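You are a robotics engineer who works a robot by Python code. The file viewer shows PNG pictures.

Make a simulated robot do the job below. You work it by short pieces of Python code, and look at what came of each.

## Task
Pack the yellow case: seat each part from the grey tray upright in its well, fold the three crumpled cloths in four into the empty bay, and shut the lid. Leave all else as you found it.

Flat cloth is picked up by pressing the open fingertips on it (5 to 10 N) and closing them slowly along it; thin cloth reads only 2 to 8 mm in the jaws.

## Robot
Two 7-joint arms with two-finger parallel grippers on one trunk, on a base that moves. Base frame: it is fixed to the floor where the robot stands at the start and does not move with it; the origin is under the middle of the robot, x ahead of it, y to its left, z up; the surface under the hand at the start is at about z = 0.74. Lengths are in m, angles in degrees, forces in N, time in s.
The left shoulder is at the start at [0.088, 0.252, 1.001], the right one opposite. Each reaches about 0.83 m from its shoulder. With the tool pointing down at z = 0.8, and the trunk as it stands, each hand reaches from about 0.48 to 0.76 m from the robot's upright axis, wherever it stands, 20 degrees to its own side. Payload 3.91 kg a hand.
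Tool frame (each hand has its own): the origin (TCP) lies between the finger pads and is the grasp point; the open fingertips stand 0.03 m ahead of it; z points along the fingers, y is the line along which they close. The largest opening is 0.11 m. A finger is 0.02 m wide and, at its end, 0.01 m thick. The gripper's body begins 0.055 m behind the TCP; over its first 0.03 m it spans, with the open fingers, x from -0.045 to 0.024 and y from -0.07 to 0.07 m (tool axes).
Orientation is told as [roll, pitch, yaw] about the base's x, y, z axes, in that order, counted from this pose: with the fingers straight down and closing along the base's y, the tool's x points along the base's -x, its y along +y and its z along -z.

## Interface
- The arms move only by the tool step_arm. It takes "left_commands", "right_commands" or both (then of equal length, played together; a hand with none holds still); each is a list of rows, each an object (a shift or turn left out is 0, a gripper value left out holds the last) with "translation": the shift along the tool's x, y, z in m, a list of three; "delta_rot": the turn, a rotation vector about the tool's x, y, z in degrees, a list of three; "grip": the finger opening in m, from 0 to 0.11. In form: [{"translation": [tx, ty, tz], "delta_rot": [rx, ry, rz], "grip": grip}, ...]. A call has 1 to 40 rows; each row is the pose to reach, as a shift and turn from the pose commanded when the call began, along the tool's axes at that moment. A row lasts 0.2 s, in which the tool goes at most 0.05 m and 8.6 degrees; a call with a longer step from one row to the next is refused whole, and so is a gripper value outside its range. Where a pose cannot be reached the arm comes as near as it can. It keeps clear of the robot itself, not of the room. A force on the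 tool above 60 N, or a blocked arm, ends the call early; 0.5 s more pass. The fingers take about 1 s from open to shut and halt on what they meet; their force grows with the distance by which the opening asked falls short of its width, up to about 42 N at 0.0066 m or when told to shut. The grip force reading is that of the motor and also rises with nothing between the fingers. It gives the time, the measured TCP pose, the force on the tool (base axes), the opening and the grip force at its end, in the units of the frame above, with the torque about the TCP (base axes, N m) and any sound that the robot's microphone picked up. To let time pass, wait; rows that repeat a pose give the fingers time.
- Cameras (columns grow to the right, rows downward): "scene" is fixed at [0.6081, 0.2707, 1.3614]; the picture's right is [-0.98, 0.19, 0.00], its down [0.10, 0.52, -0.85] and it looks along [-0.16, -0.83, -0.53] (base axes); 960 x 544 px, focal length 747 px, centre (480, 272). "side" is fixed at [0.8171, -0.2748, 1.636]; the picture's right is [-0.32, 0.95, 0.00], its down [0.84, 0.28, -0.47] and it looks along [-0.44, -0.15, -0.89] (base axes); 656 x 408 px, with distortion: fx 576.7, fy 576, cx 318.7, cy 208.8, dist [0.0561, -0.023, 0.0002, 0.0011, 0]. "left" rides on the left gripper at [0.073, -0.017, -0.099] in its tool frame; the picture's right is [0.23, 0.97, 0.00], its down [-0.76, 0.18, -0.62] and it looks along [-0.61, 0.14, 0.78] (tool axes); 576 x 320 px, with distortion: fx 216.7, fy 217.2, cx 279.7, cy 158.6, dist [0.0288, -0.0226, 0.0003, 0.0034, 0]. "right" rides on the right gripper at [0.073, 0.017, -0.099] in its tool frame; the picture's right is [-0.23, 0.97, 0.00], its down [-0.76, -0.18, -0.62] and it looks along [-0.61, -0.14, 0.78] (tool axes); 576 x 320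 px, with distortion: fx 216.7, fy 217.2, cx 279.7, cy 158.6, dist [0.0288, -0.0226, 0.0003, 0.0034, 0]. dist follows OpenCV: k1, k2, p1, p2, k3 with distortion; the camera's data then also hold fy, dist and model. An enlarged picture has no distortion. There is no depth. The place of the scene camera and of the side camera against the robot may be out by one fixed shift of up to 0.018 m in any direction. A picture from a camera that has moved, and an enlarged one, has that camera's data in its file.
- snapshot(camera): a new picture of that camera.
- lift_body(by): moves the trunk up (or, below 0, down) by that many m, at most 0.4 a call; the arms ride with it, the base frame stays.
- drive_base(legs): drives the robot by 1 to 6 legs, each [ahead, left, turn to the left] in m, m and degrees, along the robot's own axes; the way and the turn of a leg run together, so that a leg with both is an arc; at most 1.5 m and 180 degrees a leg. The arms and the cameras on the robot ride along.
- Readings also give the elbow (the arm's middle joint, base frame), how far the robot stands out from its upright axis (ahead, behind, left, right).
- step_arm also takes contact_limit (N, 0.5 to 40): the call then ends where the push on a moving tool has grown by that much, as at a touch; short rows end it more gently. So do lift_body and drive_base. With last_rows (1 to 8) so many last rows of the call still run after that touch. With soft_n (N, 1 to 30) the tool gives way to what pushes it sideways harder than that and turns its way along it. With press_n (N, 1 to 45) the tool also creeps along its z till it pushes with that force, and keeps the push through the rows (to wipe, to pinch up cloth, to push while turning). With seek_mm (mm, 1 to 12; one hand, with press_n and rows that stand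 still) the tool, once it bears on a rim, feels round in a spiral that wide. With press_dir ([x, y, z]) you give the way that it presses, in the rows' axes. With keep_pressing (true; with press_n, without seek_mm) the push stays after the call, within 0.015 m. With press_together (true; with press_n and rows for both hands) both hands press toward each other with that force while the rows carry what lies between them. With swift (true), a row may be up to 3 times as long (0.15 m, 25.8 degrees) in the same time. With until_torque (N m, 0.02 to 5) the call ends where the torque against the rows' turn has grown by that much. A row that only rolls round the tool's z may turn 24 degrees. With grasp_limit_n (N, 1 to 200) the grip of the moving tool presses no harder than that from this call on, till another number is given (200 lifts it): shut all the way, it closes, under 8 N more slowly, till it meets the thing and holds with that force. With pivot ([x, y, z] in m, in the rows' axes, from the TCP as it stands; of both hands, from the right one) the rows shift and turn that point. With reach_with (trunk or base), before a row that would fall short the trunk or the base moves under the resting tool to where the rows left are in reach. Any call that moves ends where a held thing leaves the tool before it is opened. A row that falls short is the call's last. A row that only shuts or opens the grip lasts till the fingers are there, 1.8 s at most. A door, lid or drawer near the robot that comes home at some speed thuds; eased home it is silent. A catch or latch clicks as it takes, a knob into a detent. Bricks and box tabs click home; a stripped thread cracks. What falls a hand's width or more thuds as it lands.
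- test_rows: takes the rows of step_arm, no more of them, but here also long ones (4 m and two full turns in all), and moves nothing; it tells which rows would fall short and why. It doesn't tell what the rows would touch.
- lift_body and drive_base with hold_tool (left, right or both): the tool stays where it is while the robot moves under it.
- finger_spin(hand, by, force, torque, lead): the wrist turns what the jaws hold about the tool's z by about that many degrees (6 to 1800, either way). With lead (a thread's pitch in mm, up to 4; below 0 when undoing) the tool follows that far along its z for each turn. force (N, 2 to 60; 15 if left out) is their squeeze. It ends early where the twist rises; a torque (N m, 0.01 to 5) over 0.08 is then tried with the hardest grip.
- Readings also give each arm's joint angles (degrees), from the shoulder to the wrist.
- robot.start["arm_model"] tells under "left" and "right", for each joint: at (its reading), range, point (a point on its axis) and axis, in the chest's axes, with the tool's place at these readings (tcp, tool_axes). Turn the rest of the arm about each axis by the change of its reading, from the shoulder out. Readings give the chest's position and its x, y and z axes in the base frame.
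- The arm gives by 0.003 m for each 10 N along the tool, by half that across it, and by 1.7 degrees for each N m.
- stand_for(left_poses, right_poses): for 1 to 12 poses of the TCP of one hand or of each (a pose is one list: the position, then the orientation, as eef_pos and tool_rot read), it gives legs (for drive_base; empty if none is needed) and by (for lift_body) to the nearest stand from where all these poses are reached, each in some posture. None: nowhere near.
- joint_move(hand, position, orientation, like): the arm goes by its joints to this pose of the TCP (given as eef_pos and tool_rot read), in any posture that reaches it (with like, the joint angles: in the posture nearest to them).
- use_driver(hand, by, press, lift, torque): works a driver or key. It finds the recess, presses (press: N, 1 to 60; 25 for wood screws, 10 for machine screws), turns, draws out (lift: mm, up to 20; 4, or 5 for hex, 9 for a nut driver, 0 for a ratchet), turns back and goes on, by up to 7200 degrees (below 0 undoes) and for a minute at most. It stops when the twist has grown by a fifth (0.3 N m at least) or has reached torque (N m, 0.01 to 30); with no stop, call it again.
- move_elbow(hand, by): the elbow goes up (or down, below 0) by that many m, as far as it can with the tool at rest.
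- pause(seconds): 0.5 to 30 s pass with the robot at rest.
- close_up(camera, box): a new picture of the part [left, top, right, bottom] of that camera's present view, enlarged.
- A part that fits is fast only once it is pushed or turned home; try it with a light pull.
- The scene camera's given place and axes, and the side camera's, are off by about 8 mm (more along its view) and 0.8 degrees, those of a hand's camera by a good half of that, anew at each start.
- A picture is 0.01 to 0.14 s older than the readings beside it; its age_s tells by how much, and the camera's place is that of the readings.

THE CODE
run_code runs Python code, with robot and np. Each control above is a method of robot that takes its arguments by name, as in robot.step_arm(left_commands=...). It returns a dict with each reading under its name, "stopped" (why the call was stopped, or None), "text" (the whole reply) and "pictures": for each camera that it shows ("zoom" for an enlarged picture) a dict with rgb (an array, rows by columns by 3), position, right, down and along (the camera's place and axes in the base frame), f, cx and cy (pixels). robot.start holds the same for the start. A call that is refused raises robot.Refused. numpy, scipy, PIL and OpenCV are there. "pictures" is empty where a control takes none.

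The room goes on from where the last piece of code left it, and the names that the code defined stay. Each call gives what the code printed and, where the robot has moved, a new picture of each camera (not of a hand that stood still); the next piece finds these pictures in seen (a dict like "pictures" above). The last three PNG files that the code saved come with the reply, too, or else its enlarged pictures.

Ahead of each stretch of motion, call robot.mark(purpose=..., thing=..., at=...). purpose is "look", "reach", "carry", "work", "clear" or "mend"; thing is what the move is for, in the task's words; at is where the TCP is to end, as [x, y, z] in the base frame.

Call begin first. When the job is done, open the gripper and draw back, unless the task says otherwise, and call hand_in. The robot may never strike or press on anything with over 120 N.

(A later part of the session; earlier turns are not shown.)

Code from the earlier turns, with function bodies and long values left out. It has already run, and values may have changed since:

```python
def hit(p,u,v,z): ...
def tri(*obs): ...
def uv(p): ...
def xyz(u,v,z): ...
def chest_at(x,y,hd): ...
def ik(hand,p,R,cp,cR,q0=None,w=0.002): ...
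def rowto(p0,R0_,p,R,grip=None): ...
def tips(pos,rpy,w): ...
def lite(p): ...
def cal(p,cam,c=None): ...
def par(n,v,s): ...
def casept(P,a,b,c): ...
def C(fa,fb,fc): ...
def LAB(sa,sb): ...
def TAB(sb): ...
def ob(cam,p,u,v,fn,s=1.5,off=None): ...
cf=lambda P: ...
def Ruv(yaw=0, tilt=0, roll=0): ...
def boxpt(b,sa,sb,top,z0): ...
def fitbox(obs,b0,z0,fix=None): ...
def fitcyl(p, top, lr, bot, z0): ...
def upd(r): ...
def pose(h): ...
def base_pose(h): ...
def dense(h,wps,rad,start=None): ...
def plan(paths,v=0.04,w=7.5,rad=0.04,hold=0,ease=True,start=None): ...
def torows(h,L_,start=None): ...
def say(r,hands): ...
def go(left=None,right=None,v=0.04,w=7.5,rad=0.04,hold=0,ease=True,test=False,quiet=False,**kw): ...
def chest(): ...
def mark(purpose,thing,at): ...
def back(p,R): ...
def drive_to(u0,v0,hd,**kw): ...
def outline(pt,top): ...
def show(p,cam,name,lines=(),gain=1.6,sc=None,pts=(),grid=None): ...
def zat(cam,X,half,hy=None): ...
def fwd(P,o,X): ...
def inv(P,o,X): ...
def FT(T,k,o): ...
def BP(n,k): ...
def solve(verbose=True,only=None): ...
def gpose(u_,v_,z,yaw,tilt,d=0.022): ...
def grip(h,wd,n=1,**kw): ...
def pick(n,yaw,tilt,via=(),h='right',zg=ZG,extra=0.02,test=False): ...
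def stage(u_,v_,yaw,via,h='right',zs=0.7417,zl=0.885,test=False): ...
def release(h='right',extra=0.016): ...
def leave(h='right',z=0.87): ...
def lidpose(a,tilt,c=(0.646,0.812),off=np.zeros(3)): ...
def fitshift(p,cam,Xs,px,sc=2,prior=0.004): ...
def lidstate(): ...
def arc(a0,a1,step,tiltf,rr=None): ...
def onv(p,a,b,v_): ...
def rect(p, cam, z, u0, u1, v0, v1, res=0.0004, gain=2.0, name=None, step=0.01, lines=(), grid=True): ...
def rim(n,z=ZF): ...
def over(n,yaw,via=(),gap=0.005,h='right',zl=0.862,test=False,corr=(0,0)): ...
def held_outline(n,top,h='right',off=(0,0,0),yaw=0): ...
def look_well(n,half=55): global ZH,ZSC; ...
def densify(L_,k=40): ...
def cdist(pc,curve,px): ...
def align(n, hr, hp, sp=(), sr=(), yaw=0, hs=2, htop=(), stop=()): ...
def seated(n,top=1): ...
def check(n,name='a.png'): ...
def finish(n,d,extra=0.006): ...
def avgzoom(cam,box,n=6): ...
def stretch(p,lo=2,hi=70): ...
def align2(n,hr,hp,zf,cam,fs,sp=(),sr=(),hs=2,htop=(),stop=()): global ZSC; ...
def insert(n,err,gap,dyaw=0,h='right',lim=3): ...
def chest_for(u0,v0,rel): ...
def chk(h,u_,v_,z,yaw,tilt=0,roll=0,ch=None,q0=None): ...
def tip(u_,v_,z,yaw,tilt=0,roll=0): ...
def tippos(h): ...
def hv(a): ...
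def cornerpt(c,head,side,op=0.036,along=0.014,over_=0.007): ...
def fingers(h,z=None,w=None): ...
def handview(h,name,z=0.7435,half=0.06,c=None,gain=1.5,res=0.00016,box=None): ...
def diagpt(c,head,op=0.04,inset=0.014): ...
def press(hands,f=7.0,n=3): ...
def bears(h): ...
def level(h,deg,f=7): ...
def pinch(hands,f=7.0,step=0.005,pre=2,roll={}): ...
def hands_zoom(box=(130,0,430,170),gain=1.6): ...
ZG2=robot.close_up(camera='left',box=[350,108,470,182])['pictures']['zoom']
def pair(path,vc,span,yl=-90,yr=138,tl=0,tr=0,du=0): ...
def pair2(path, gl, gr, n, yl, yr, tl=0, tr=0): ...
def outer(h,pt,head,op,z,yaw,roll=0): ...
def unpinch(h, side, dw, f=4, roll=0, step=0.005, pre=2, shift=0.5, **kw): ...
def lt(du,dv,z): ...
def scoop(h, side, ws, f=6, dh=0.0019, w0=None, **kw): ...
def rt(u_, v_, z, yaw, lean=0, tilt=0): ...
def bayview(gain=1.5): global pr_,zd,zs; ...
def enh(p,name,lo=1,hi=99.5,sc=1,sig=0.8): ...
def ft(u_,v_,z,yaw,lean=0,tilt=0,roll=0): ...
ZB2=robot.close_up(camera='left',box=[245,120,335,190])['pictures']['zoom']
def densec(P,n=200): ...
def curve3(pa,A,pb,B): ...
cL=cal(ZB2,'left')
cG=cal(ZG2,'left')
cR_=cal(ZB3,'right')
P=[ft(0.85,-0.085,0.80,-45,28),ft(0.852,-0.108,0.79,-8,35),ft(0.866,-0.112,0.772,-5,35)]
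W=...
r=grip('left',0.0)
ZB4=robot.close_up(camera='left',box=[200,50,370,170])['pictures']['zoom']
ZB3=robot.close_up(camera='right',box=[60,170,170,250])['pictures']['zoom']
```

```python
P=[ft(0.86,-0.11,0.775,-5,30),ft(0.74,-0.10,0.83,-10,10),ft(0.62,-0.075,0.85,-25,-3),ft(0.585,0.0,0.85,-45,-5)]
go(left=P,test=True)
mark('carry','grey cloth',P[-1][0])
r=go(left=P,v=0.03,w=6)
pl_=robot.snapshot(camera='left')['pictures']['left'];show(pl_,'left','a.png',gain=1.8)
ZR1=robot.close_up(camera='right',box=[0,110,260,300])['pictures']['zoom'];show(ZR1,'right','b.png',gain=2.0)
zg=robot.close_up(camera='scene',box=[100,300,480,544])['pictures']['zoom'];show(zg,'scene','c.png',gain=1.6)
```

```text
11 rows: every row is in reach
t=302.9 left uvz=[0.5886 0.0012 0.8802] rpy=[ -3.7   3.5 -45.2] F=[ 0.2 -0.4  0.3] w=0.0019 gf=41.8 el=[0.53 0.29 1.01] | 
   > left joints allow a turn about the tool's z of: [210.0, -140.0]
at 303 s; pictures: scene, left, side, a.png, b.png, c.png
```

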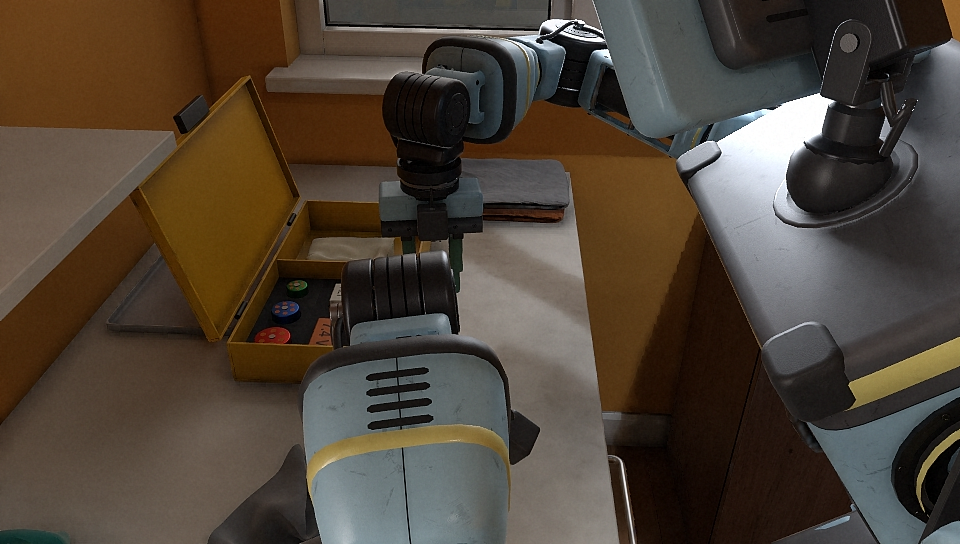

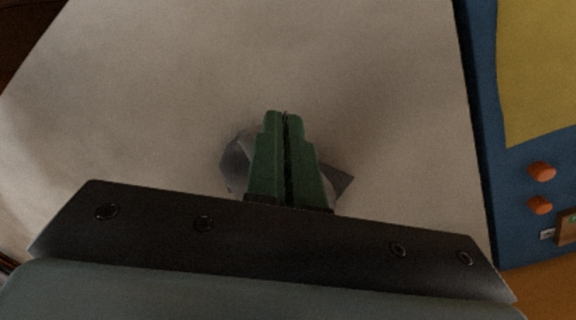

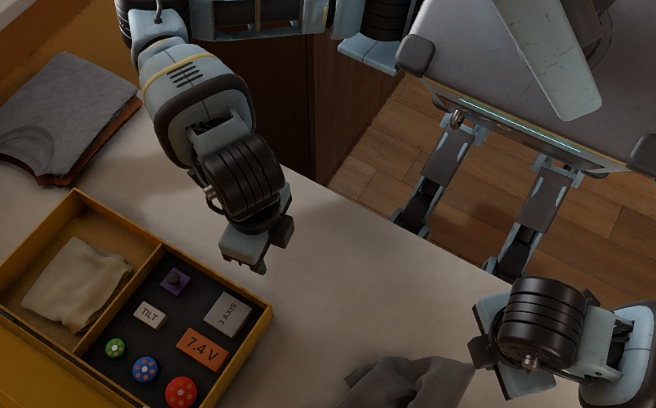

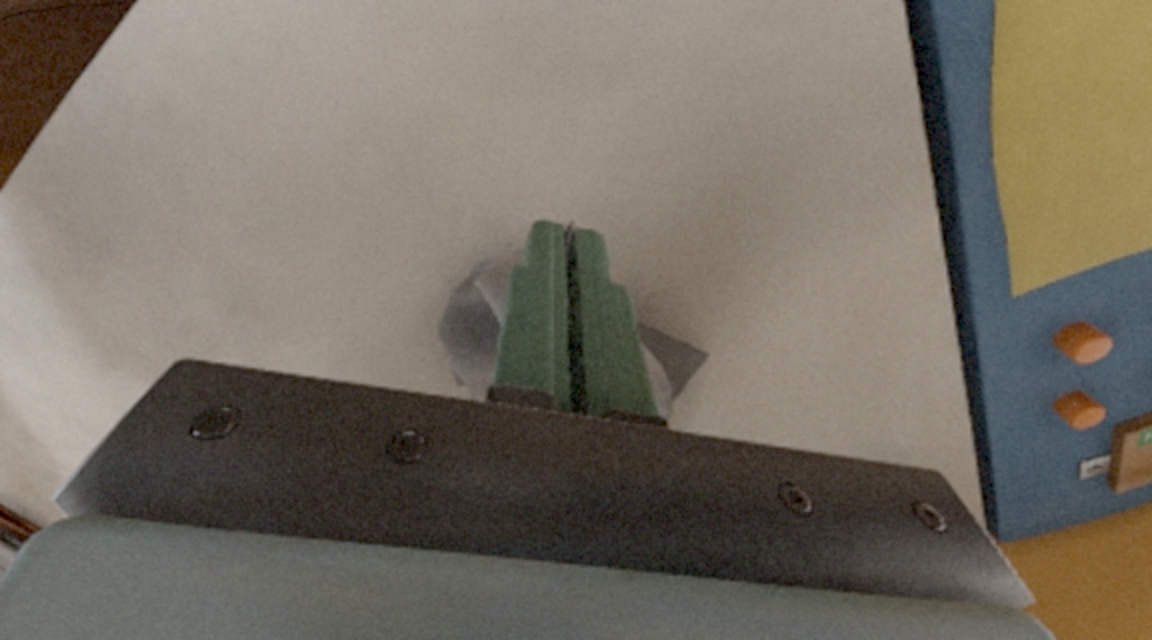

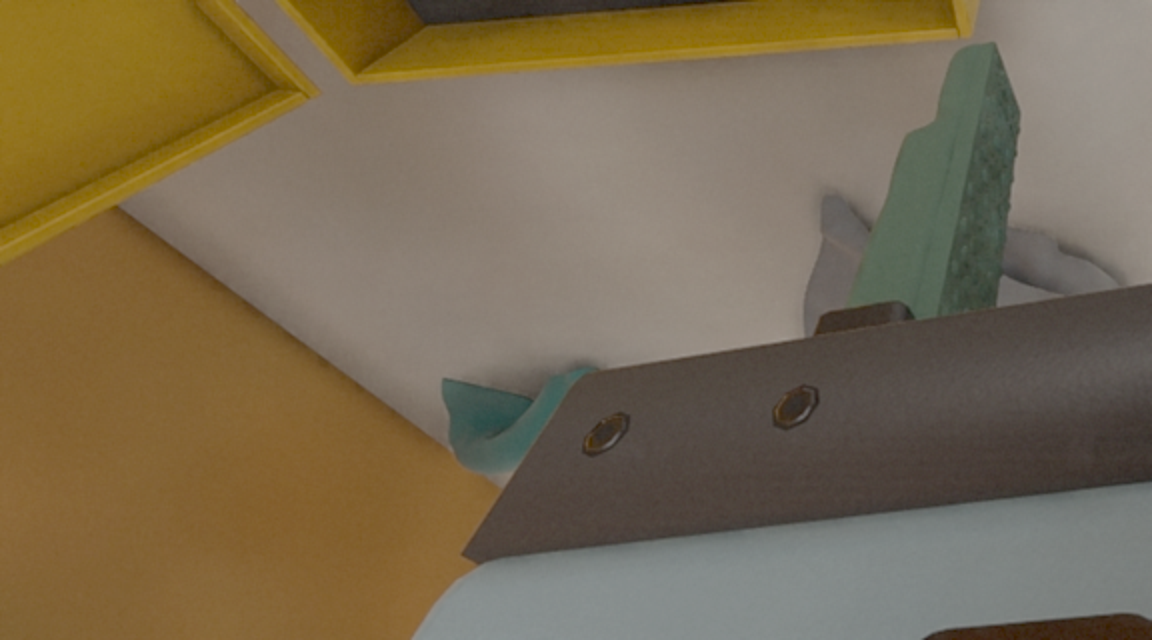

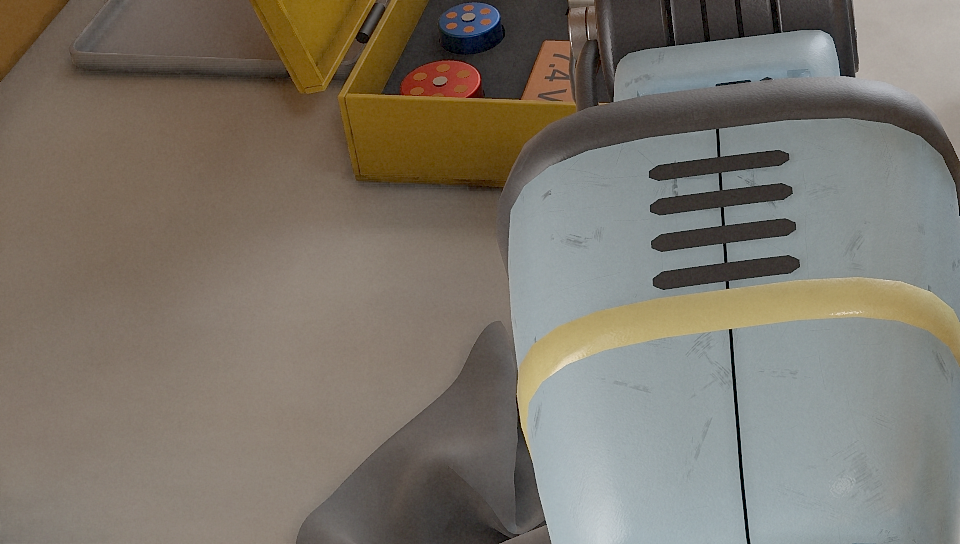

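```python
ZL1=robot.close_up(camera='left',box=[300,140,380,220])['pictures']['zoom'];show(ZL1,'left','a.png',gain=1.8)
ZS1=robot.close_up(camera='side',box=[320,320,500,408])['pictures']['zoom'];show(ZS1,'side','b.png',gain=1.8)
c=cal(pl_,'left')
for p in[(708,353),(640,323),(675,400)]: print(uv(hit(c,p[0]/2,p[1]/2,0.743)))
c=cal(zg,'scene');print(uv(hit(c,495,322,0.75)),uv(hit(c,300,530,0.77)))
```

```text
[0.7408 0.0156 0.743 ]
[ 0.6959 -0.0127  0.743 ]
[ 0.7707 -0.0212  0.743 ]
[ 0.7618 -0.1888  0.75  ] [ 0.8048 -0.0459  0.77  ]
at 303 s; pictures: a.png, b.png
```

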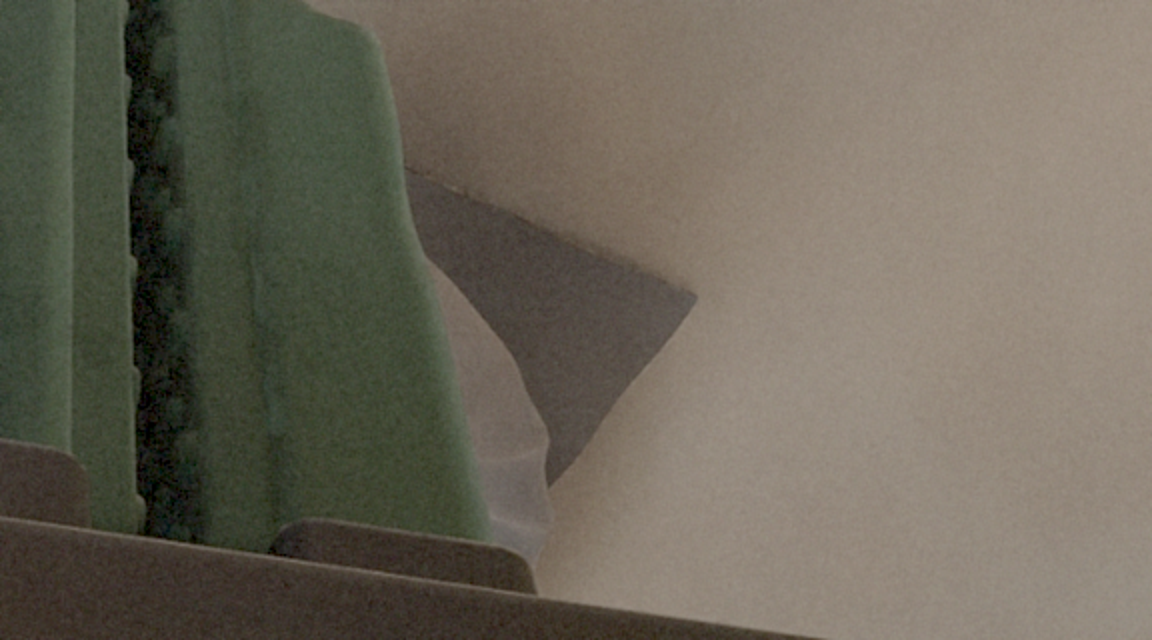

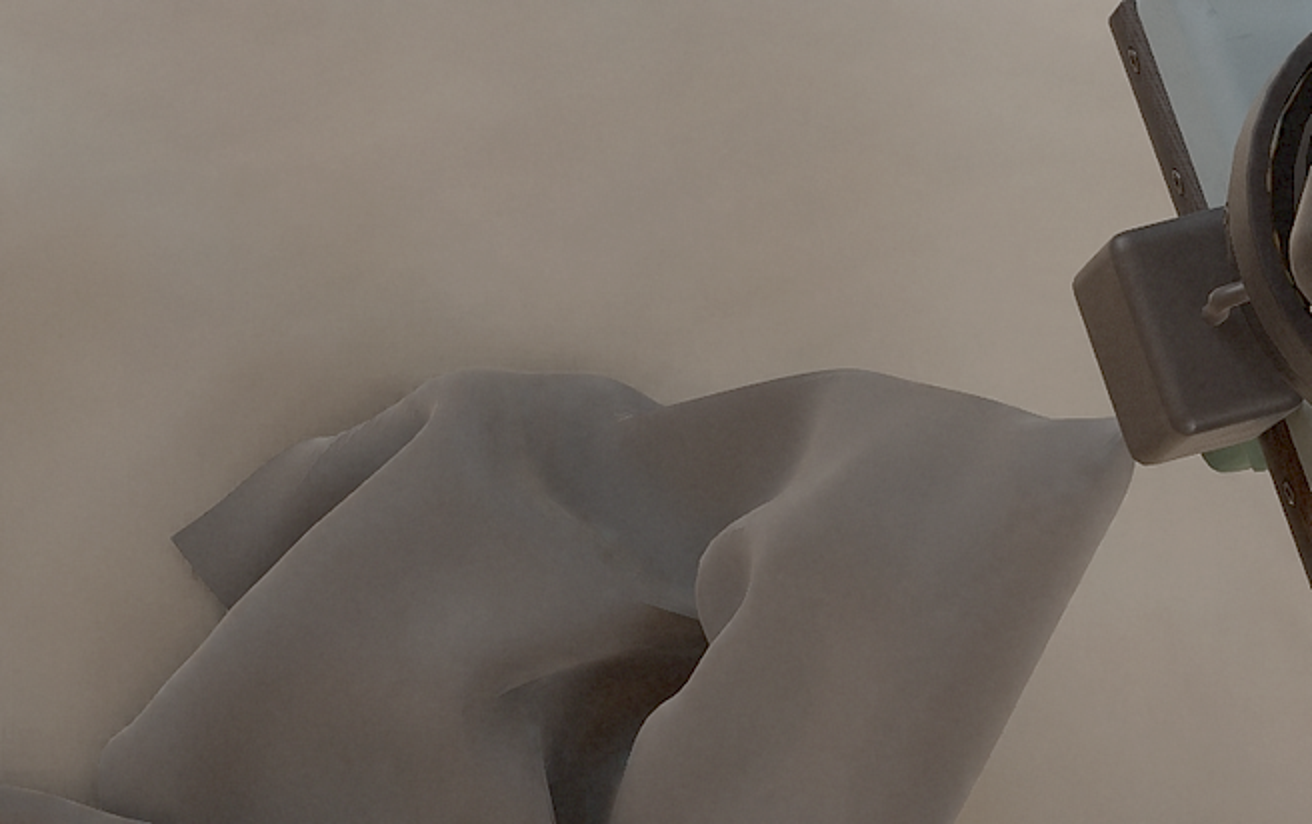

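```python
P=[ft(0.64,-0.03,0.95,-60,0),ft(0.67,-0.04,1.05,-85,0),ft(0.67,-0.03,1.13,-110,0)]
go(left=P,test=True)
r=go(left=P,v=0.035,w=6)
robot.pause(seconds=0.5)
zg=robot.close_up(camera='scene',box=[160,170,560,544])['pictures']['zoom'];show(zg,'scene','a.png',gain=1.6)
ZS1=robot.close_up(camera='side',box=[350,270,570,408])['pictures']['zoom'];show(ZS1,'side','b.png',gain=1.8)
pl_=robot.snapshot(camera='left')['pictures']['left'];show(pl_,'left','c.png',gain=1.8)
```

```text
11 rows: every row is in reach
t=306.0 left uvz=[ 0.6695 -0.0308  1.1602] rpy=[   0.     0.1 -110. ] F=[0.1 0.  0.1] w=0.0019 gf=42.1 el=[0.5  0.18 1.21] | 
   > left joints allow a turn about the tool's z of: [110.0, -230.0]
at 308 s; pictures: scene, left, side, a.png, b.png, c.png
```

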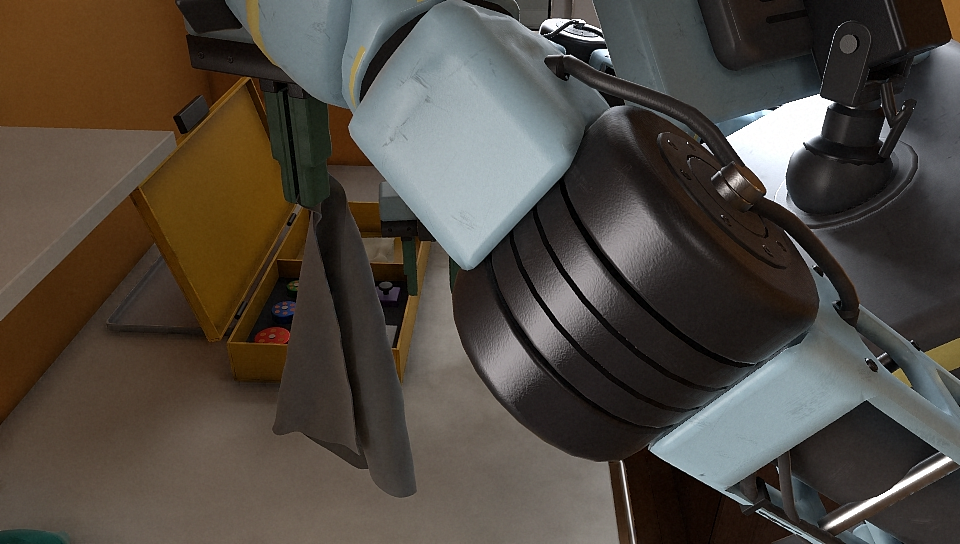

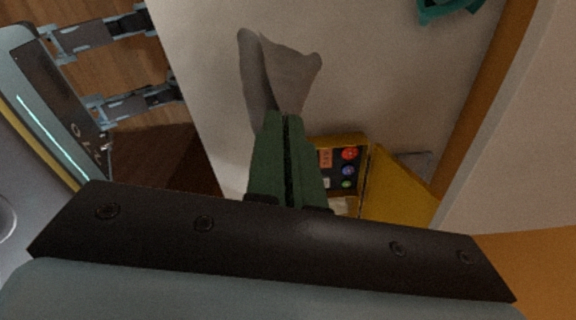

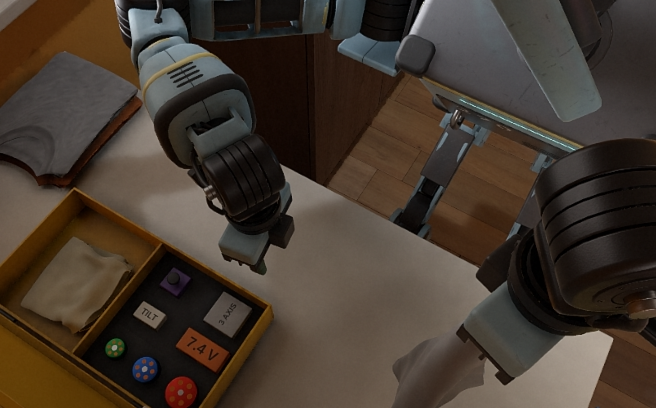

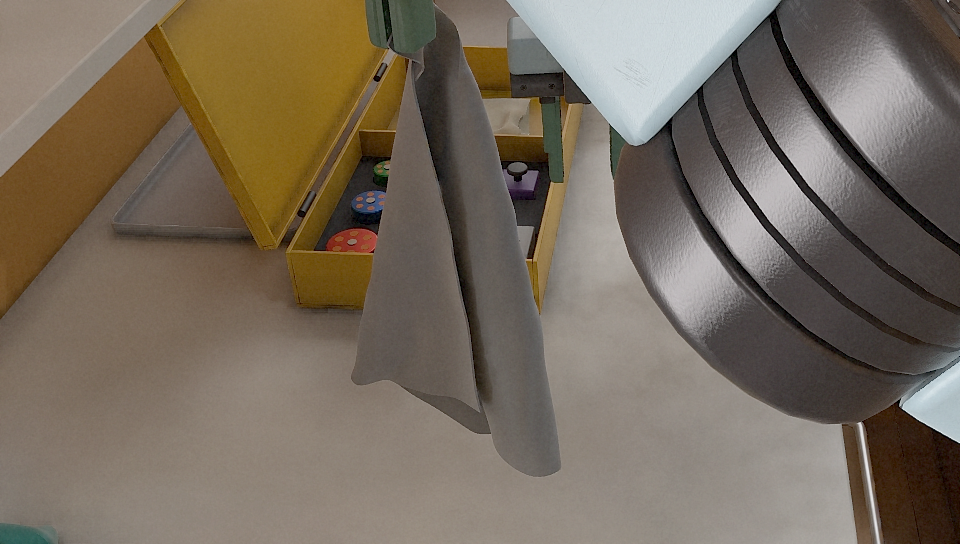

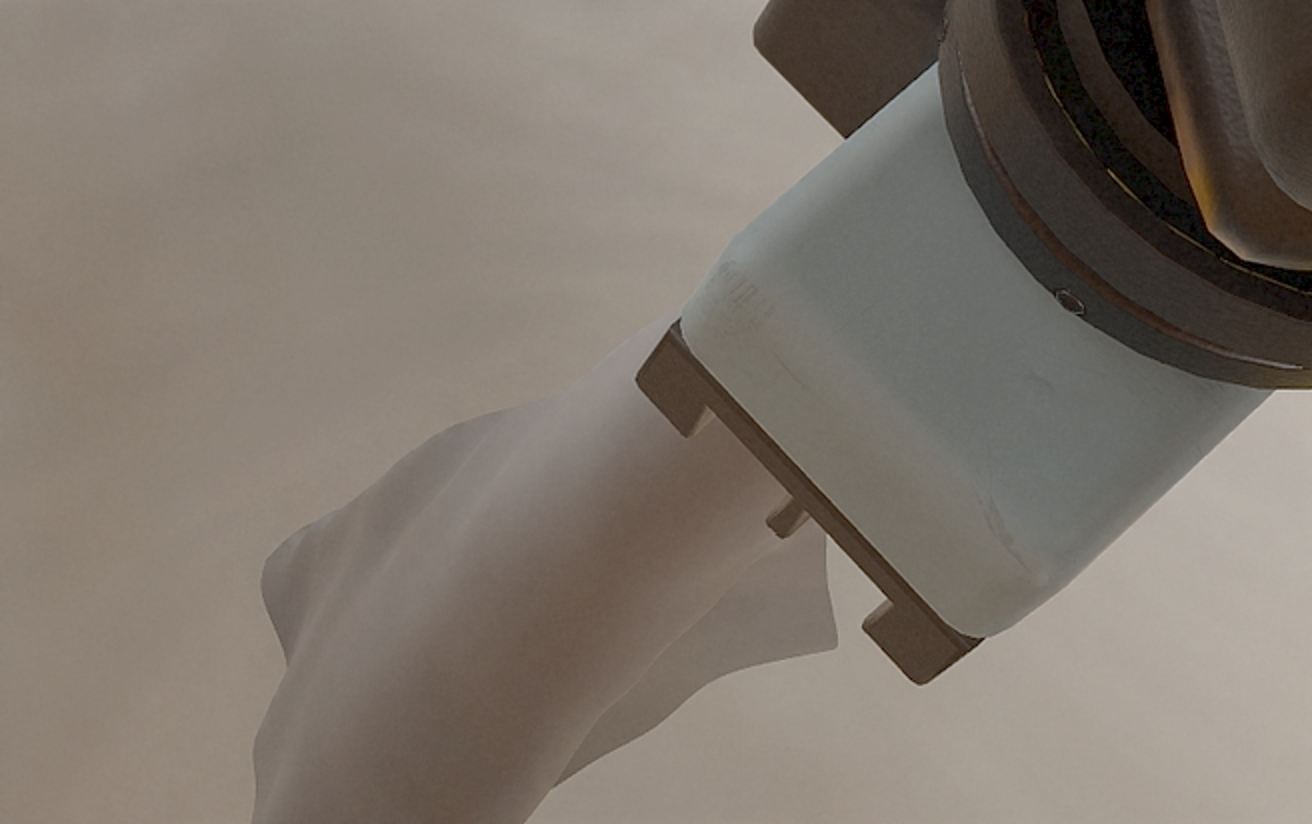

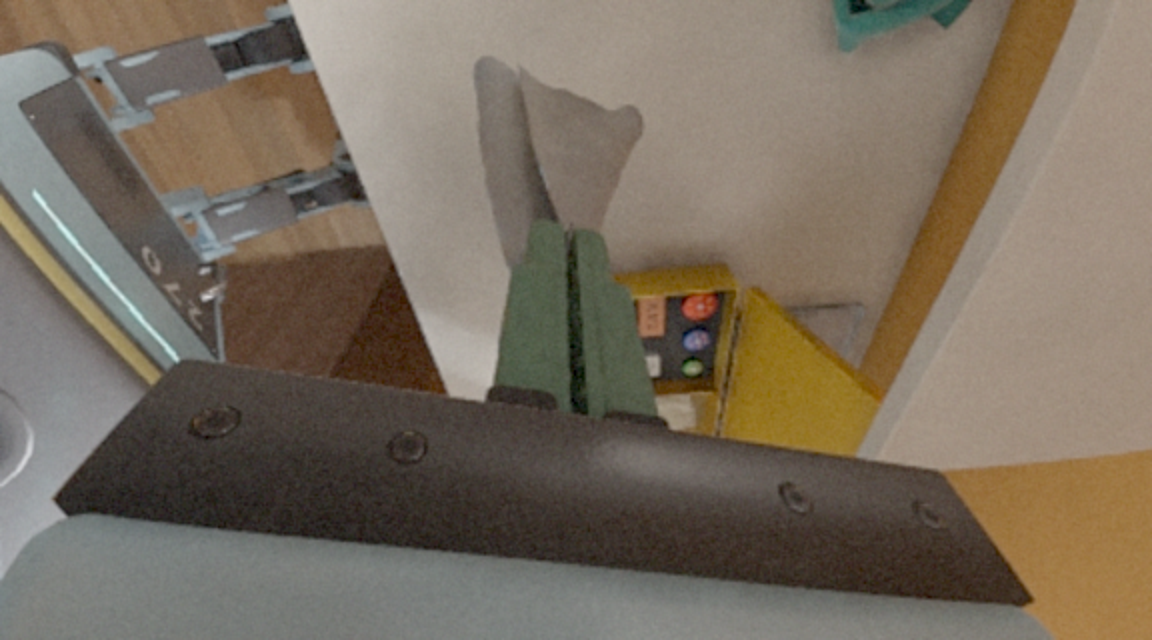

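```python
z1=robot.close_up(camera='scene',box=[230,160,410,300])['pictures']['zoom'];enh(z1,'a.png')
z2=robot.close_up(camera='scene',box=[250,380,450,510])['pictures']['zoom'];enh(z2,'b.png')
z3=robot.close_up(camera='left',box=[215,15,345,135])['pictures']['zoom'];enh(z3,'c.png',sc=2)
```

```text
at 309 s; pictures: a.png, b.png, c.png
```

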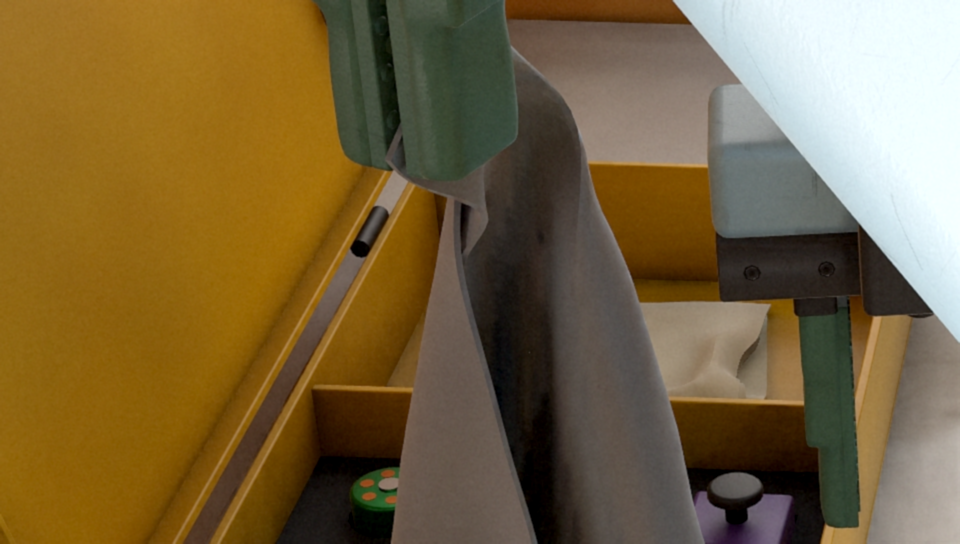

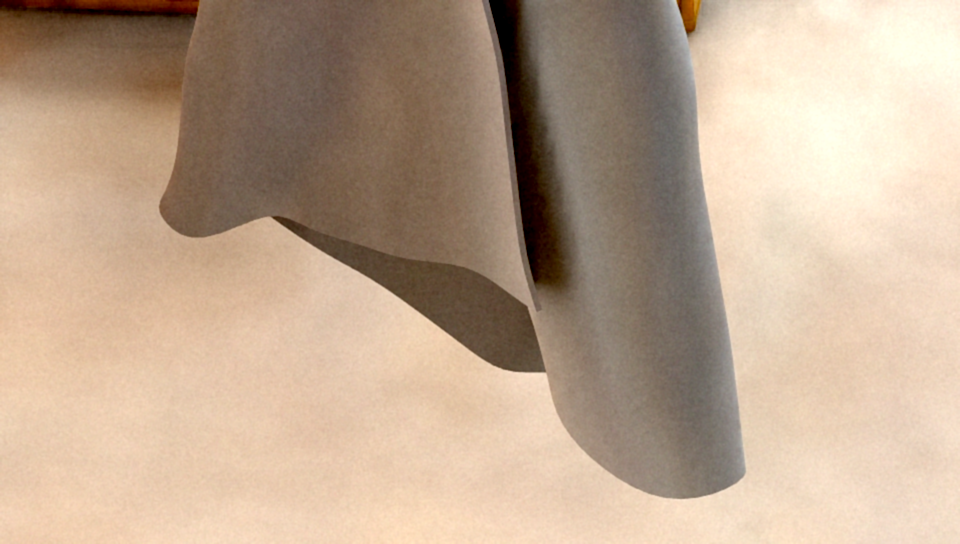

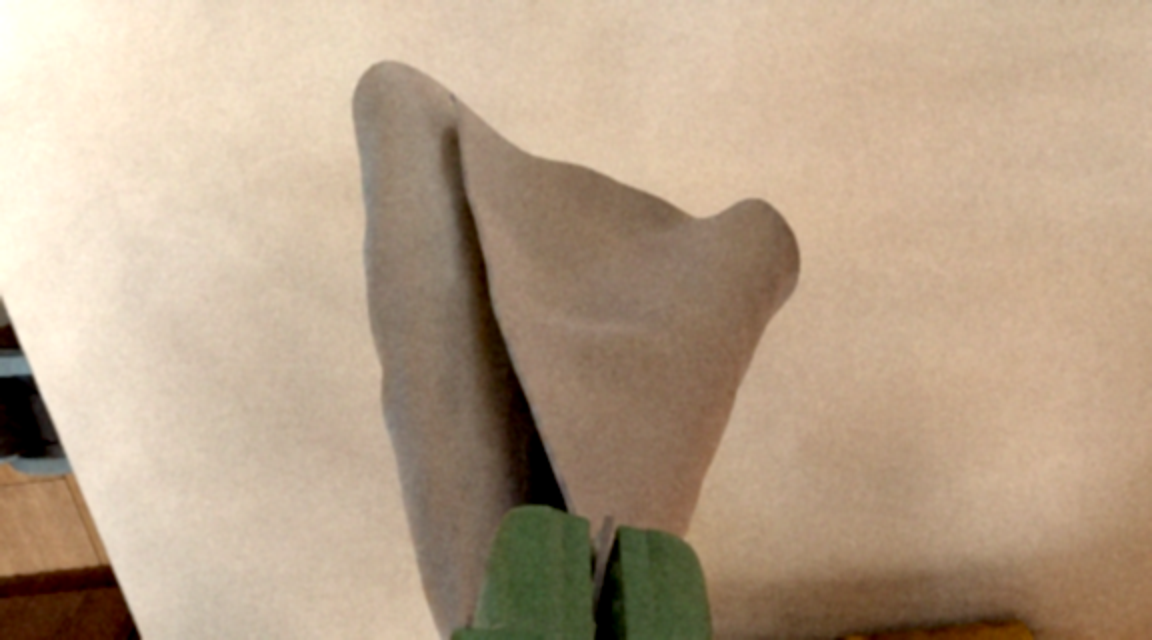

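```python
P=[tip(0.645,-0.28,0.90,95,30),tip(0.655,-0.22,0.915,90,55)+(0.04,)]
go(right=P+[tip(0.66,-0.10,0.89,90,60)],test=True)
mark('reach','grey cloth',tip(0.66,-0.10,0.89,90,60)[0])
r=go(right=P,v=0.03,w=7)
pr_=robot.snapshot(camera='right')['pictures']['right'];show(pr_,'right','a.png',gain=1.8)
z4=robot.close_up(camera='right',box=[160,0,420,220])['pictures']['zoom'];enh(z4,'b.png',sc=2)
```

```text
12 rows: every row is in reach
t=311.9 right uvz=[ 0.656  -0.2445  0.9327] rpy=[  0.2 -54.8  89.6] F=[-0.3  0.2 -0.6] w=0.0410 gf=0.1 el=[ 0.44 -0.62  1.  ] | 
   > right joints allow a turn about the tool's z of: [240.0, -130.0]
at 312 s; pictures: scene, right, side, a.png, b.png
```

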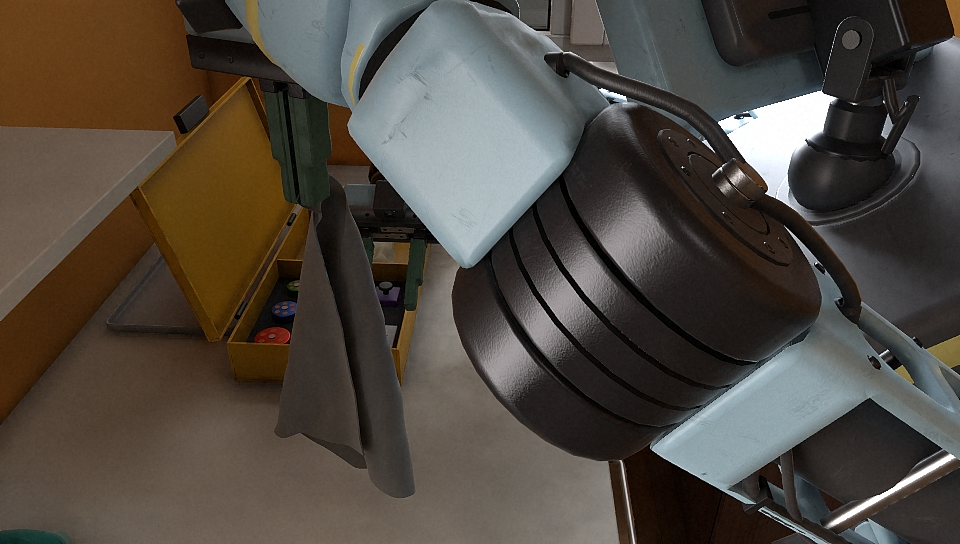

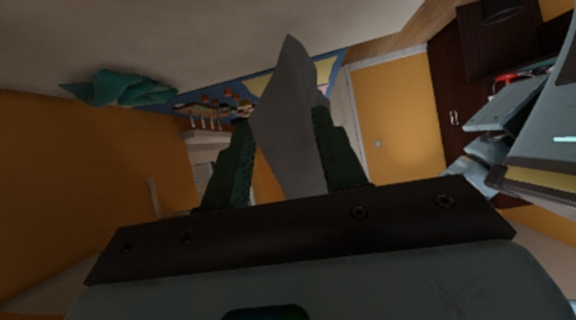

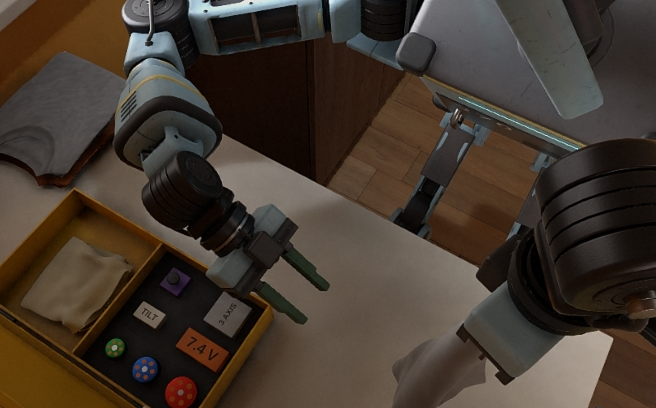

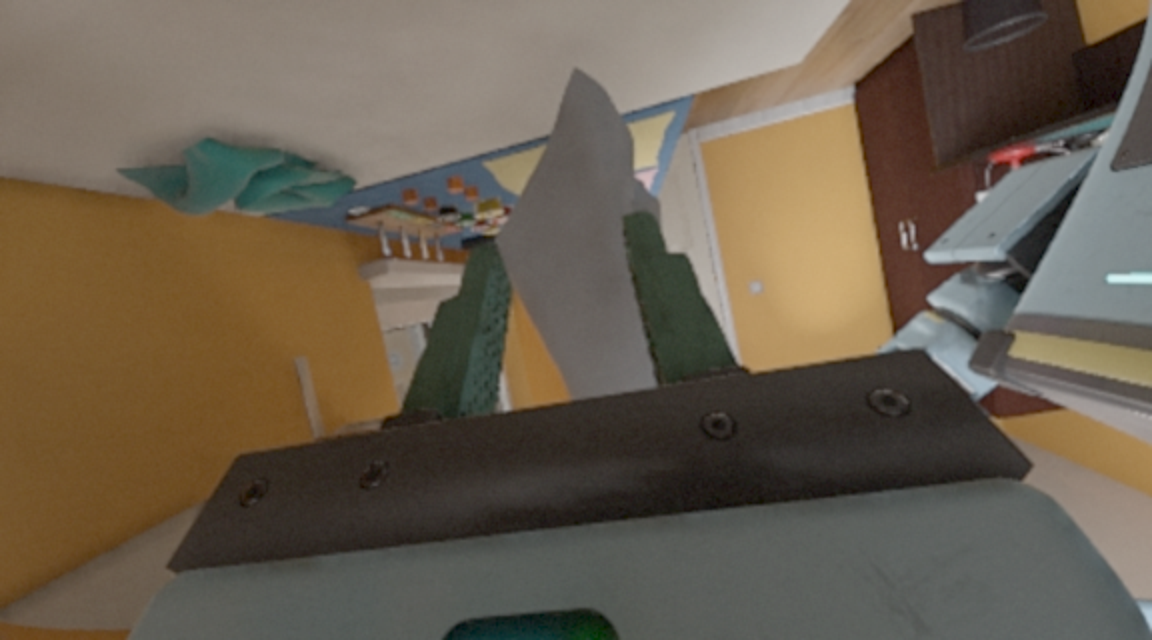

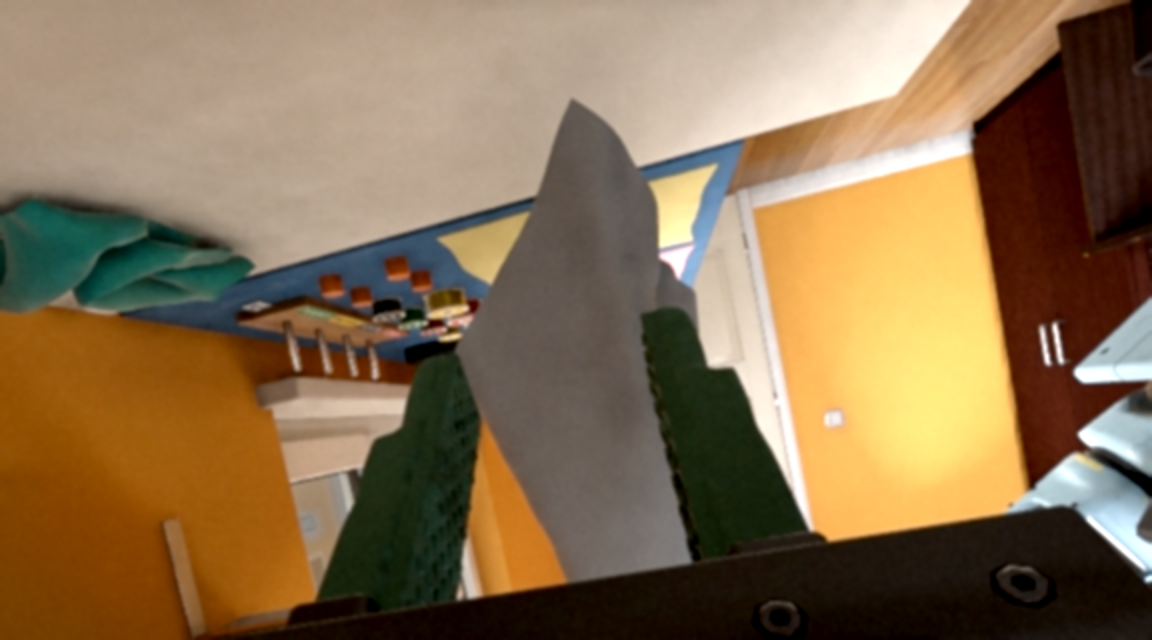

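```python
cS=cal(z2,'scene');cL=cal(z3,'left');cD=cal(ZS1,'side')
D3,res=tri((cS,540,310),(cL,455/2,95/2),(cD,837/2,648/2));print('D',uv(D3),res)
print(uv(tri((cS,540,310),(cD,837/2,648/2))[0]),uv(tri((cS,540,310),(cL,455/2,95/2))[0]),uv(tri((cL,455/2,95/2),(cD,837/2,648/2))[0]))
print('bottom edge');E1=curve3(cS,[(500,285),(460,265),(400,257),(330,237),(270,215)],cD,np.array([(837,648),(770,660),(710,682),(660,725),(600,760),(555,787)])/2)
print('side edge');E2=curve3(cS,[(525,260),(515,180),(505,80)],cD,np.array([(837,648),(829,600),(826,540)])/2)
print(tippos('left'))
```

```text
D [ 0.639  -0.0015  0.9353] [0.0016, 0.0035, 0.0037]
[ 0.6372 -0.0001  0.9359] [ 0.6409 -0.004   0.9301] [ 0.6424 -0.002   0.9524]
bottom edge
(500, 285) [ 0.6509 -0.0181  0.922 ] 0.0
(460, 265) [ 0.659  -0.0213  0.9235] 0.0
(400, 257) [ 0.6726 -0.0289  0.9174] 0.0
(330, 237) [ 0.6849 -0.0336  0.9187] 0.0023
(270, 215) [ 0.6912 -0.0325  0.9277] 0.0065
side edge
(525, 260) [ 0.64   -0.0018  0.9461] 0.0014
(515, 180) [ 0.6426 -0.0051  0.9613] 0.0
(505, 80) [ 0.644  -0.0106  0.9797] 0.0
[ 0.6695 -0.0308  1.13  ]
at 312 s; pictures: none, as the robot has not moved
```

```python
mark('carry','grey cloth',ft(0.67,-0.03,1.13,20,0)[0])
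r=go(left=[ft(0.67,-0.03,1.13,-45,0),ft(0.67,-0.03,1.13,20,0)],w=7.5)
robot.pause(seconds=0.8)
z4=robot.close_up(camera='right',box=[190,20,390,200])['pictures']['zoom'];enh(z4,'a.png',sc=2)
ZS1=robot.close_up(camera='side',box=[350,290,520,408])['pictures']['zoom'];enh(ZS1,'b.png',sc=2)
z3=robot.close_up(camera='left',box=[200,15,370,150])['pictures']['zoom'];enh(z3,'c.png',sc=2)
```

```text
t=315.9 left uvz=[ 0.6701 -0.0301  1.1597] rpy=[ 0.1  0.  19.6] F=[0.4 0.1 0.6] w=0.0019 gf=41.6 el=[0.47 0.18 1.24] | 
   > left joints allow a turn about the tool's z of: [240.0, -100.0]
at 318 s; pictures: scene, left, side, a.png, b.png, c.png
```

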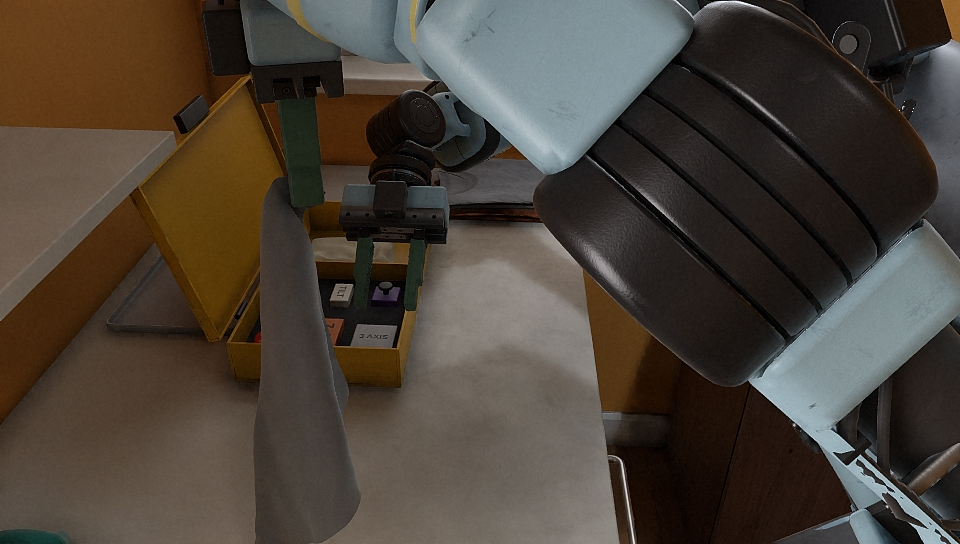

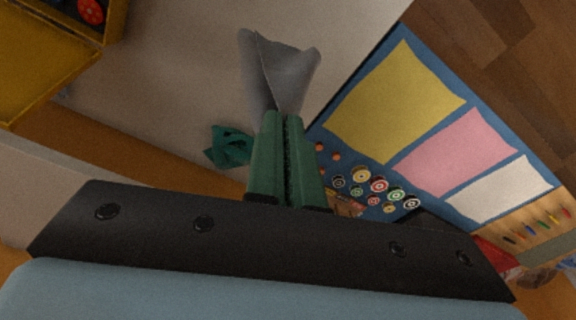

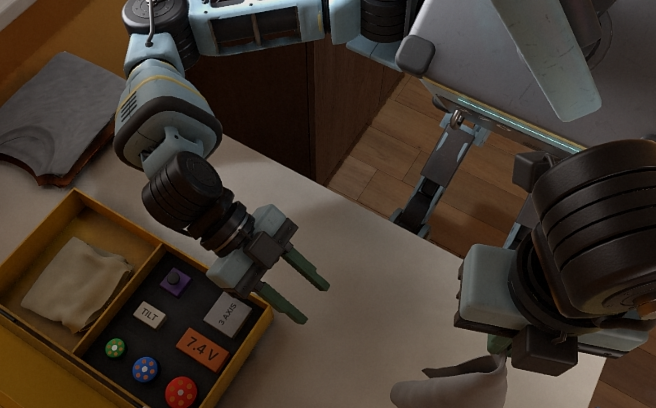

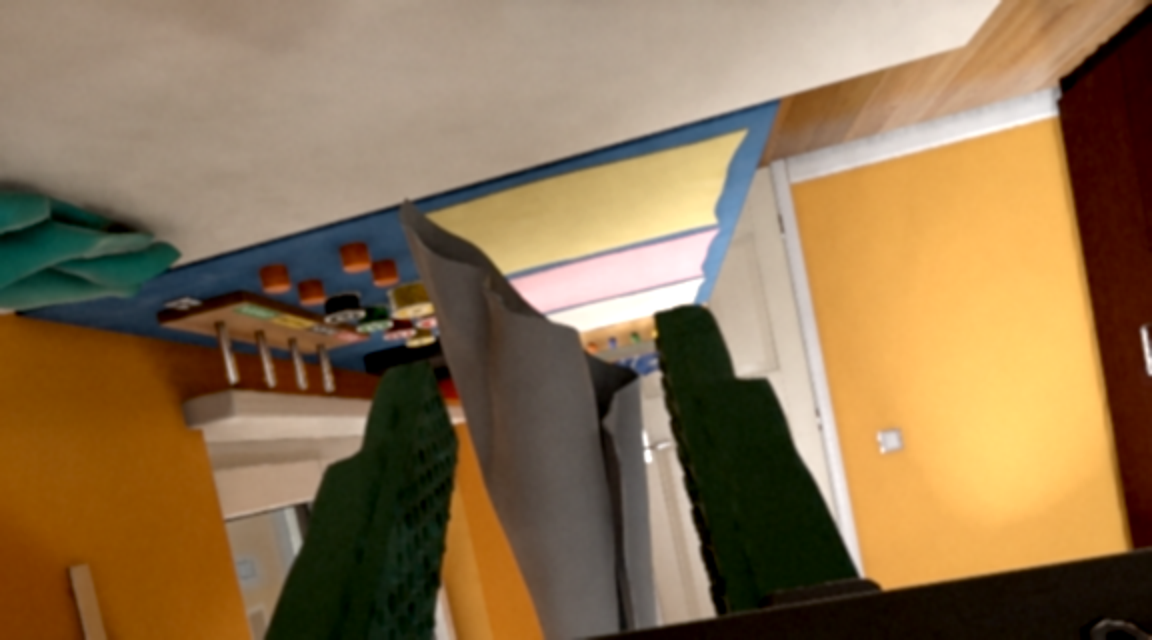

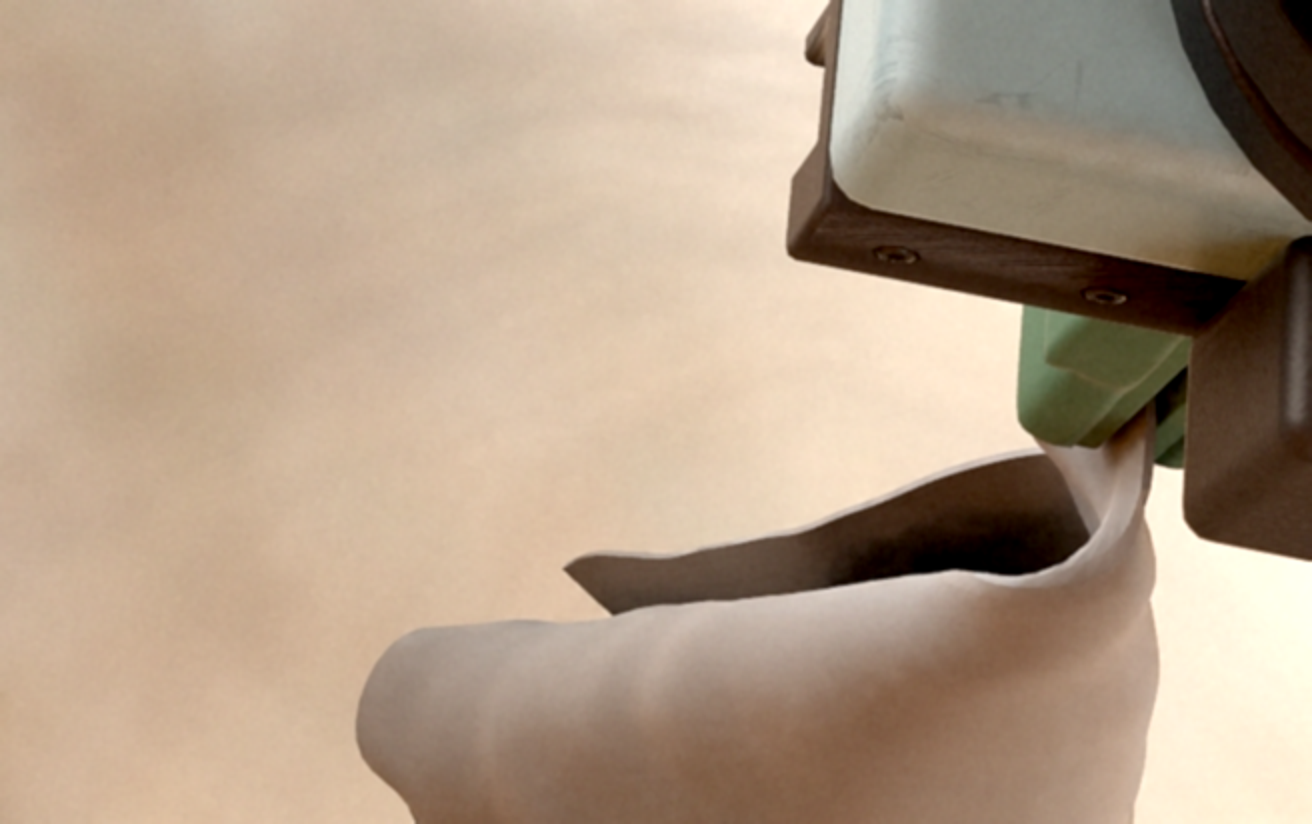

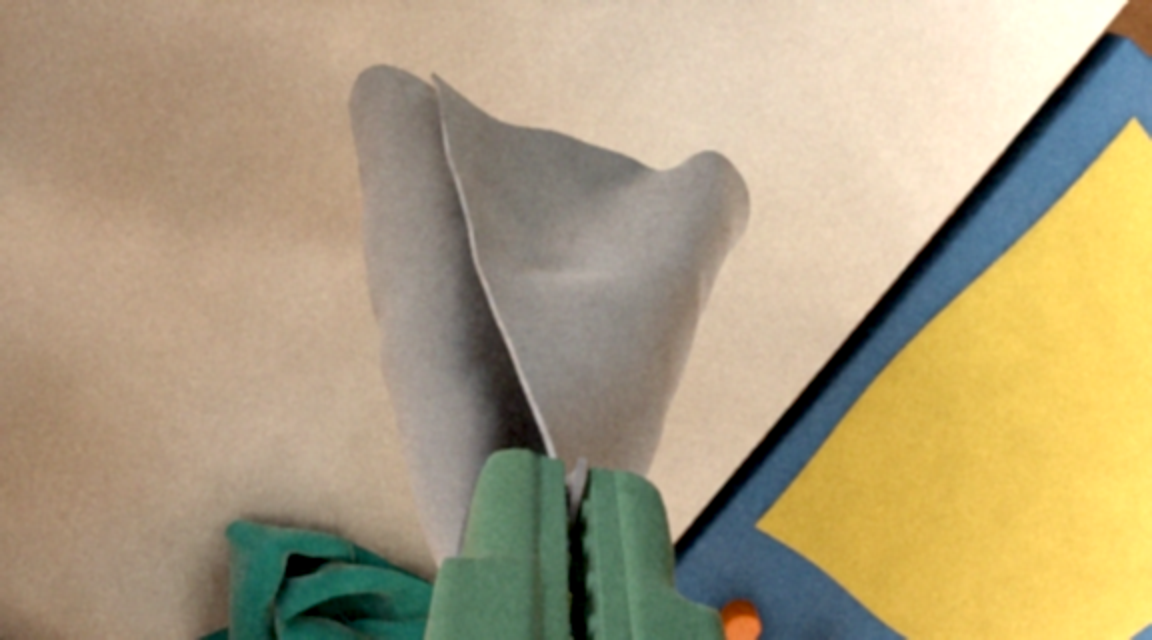

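```python
cR_=cal(z4,'right');cL=cal(z3,'left');cD=cal(ZS1,'side')
D3,res=tri((cR_,603/2,425/2),(cL,435/2,74/2),(cD,565/2,570/2));print('D',uv(D3),res)
print(uv(tri((cR_,603/2,425/2),(cD,565/2,570/2))[0]),uv(tri((cR_,603/2,425/2),(cL,435/2,74/2))[0]),uv(tri((cL,435/2,74/2),(cD,565/2,570/2))[0]))
print('side edge');curve3(cD,np.array([(590,553),(670,553),(800,528)])/2,cR_,np.array([(603,425),(612,450),(618,500),(625,560),(636,625)])/2)
print('bottom edge');curve3(cL,np.array([(470,103),(505,123),(560,132),(660,170)])/2,cR_,np.array([(603,425),(612,398),(630,385),(640,375)])/2)
print('lobe',uv(tri((cR_,490/2,283/2),(cL,375/2,66/2),(cD,365/2,700/2))[0]))
z5=robot.close_up(camera='right',box=[255,85,335,165])['pictures']['zoom'];enh(z5,'a.png',sc=2,hi=75)
print(uv(cR_['position']))
```

```text
D [ 0.6638 -0.0704  0.9207] [0.0064, 0.0052, 0.0015]
[ 0.6609 -0.0708  0.9192] [ 0.6631 -0.0697  0.9211] [ 0.6675 -0.0707  0.9293]
side edge
[295.  276.5] [ 0.6587 -0.0686  0.9198] 0.0013
[335.  276.5] [ 0.6566 -0.0577  0.9323] 0.0
[400. 264.] [ 0.6608 -0.0455  0.9935] 0.0
bottom edge
[235.   51.5] [ 0.6639 -0.058   0.9208] 0.0059
[252.5  61.5] [ 0.6638 -0.047   0.9204] 0.0051
[280.  66.] [ 0.661  -0.0326  0.9193] 0.0015
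[330.  85.] [ 0.6562 -0.0003  0.9093] 0.0
lobe [ 0.6878 -0.0886  0.8621]
[ 0.6408 -0.3685  0.9285]
at 318 s; pictures: a.png
```

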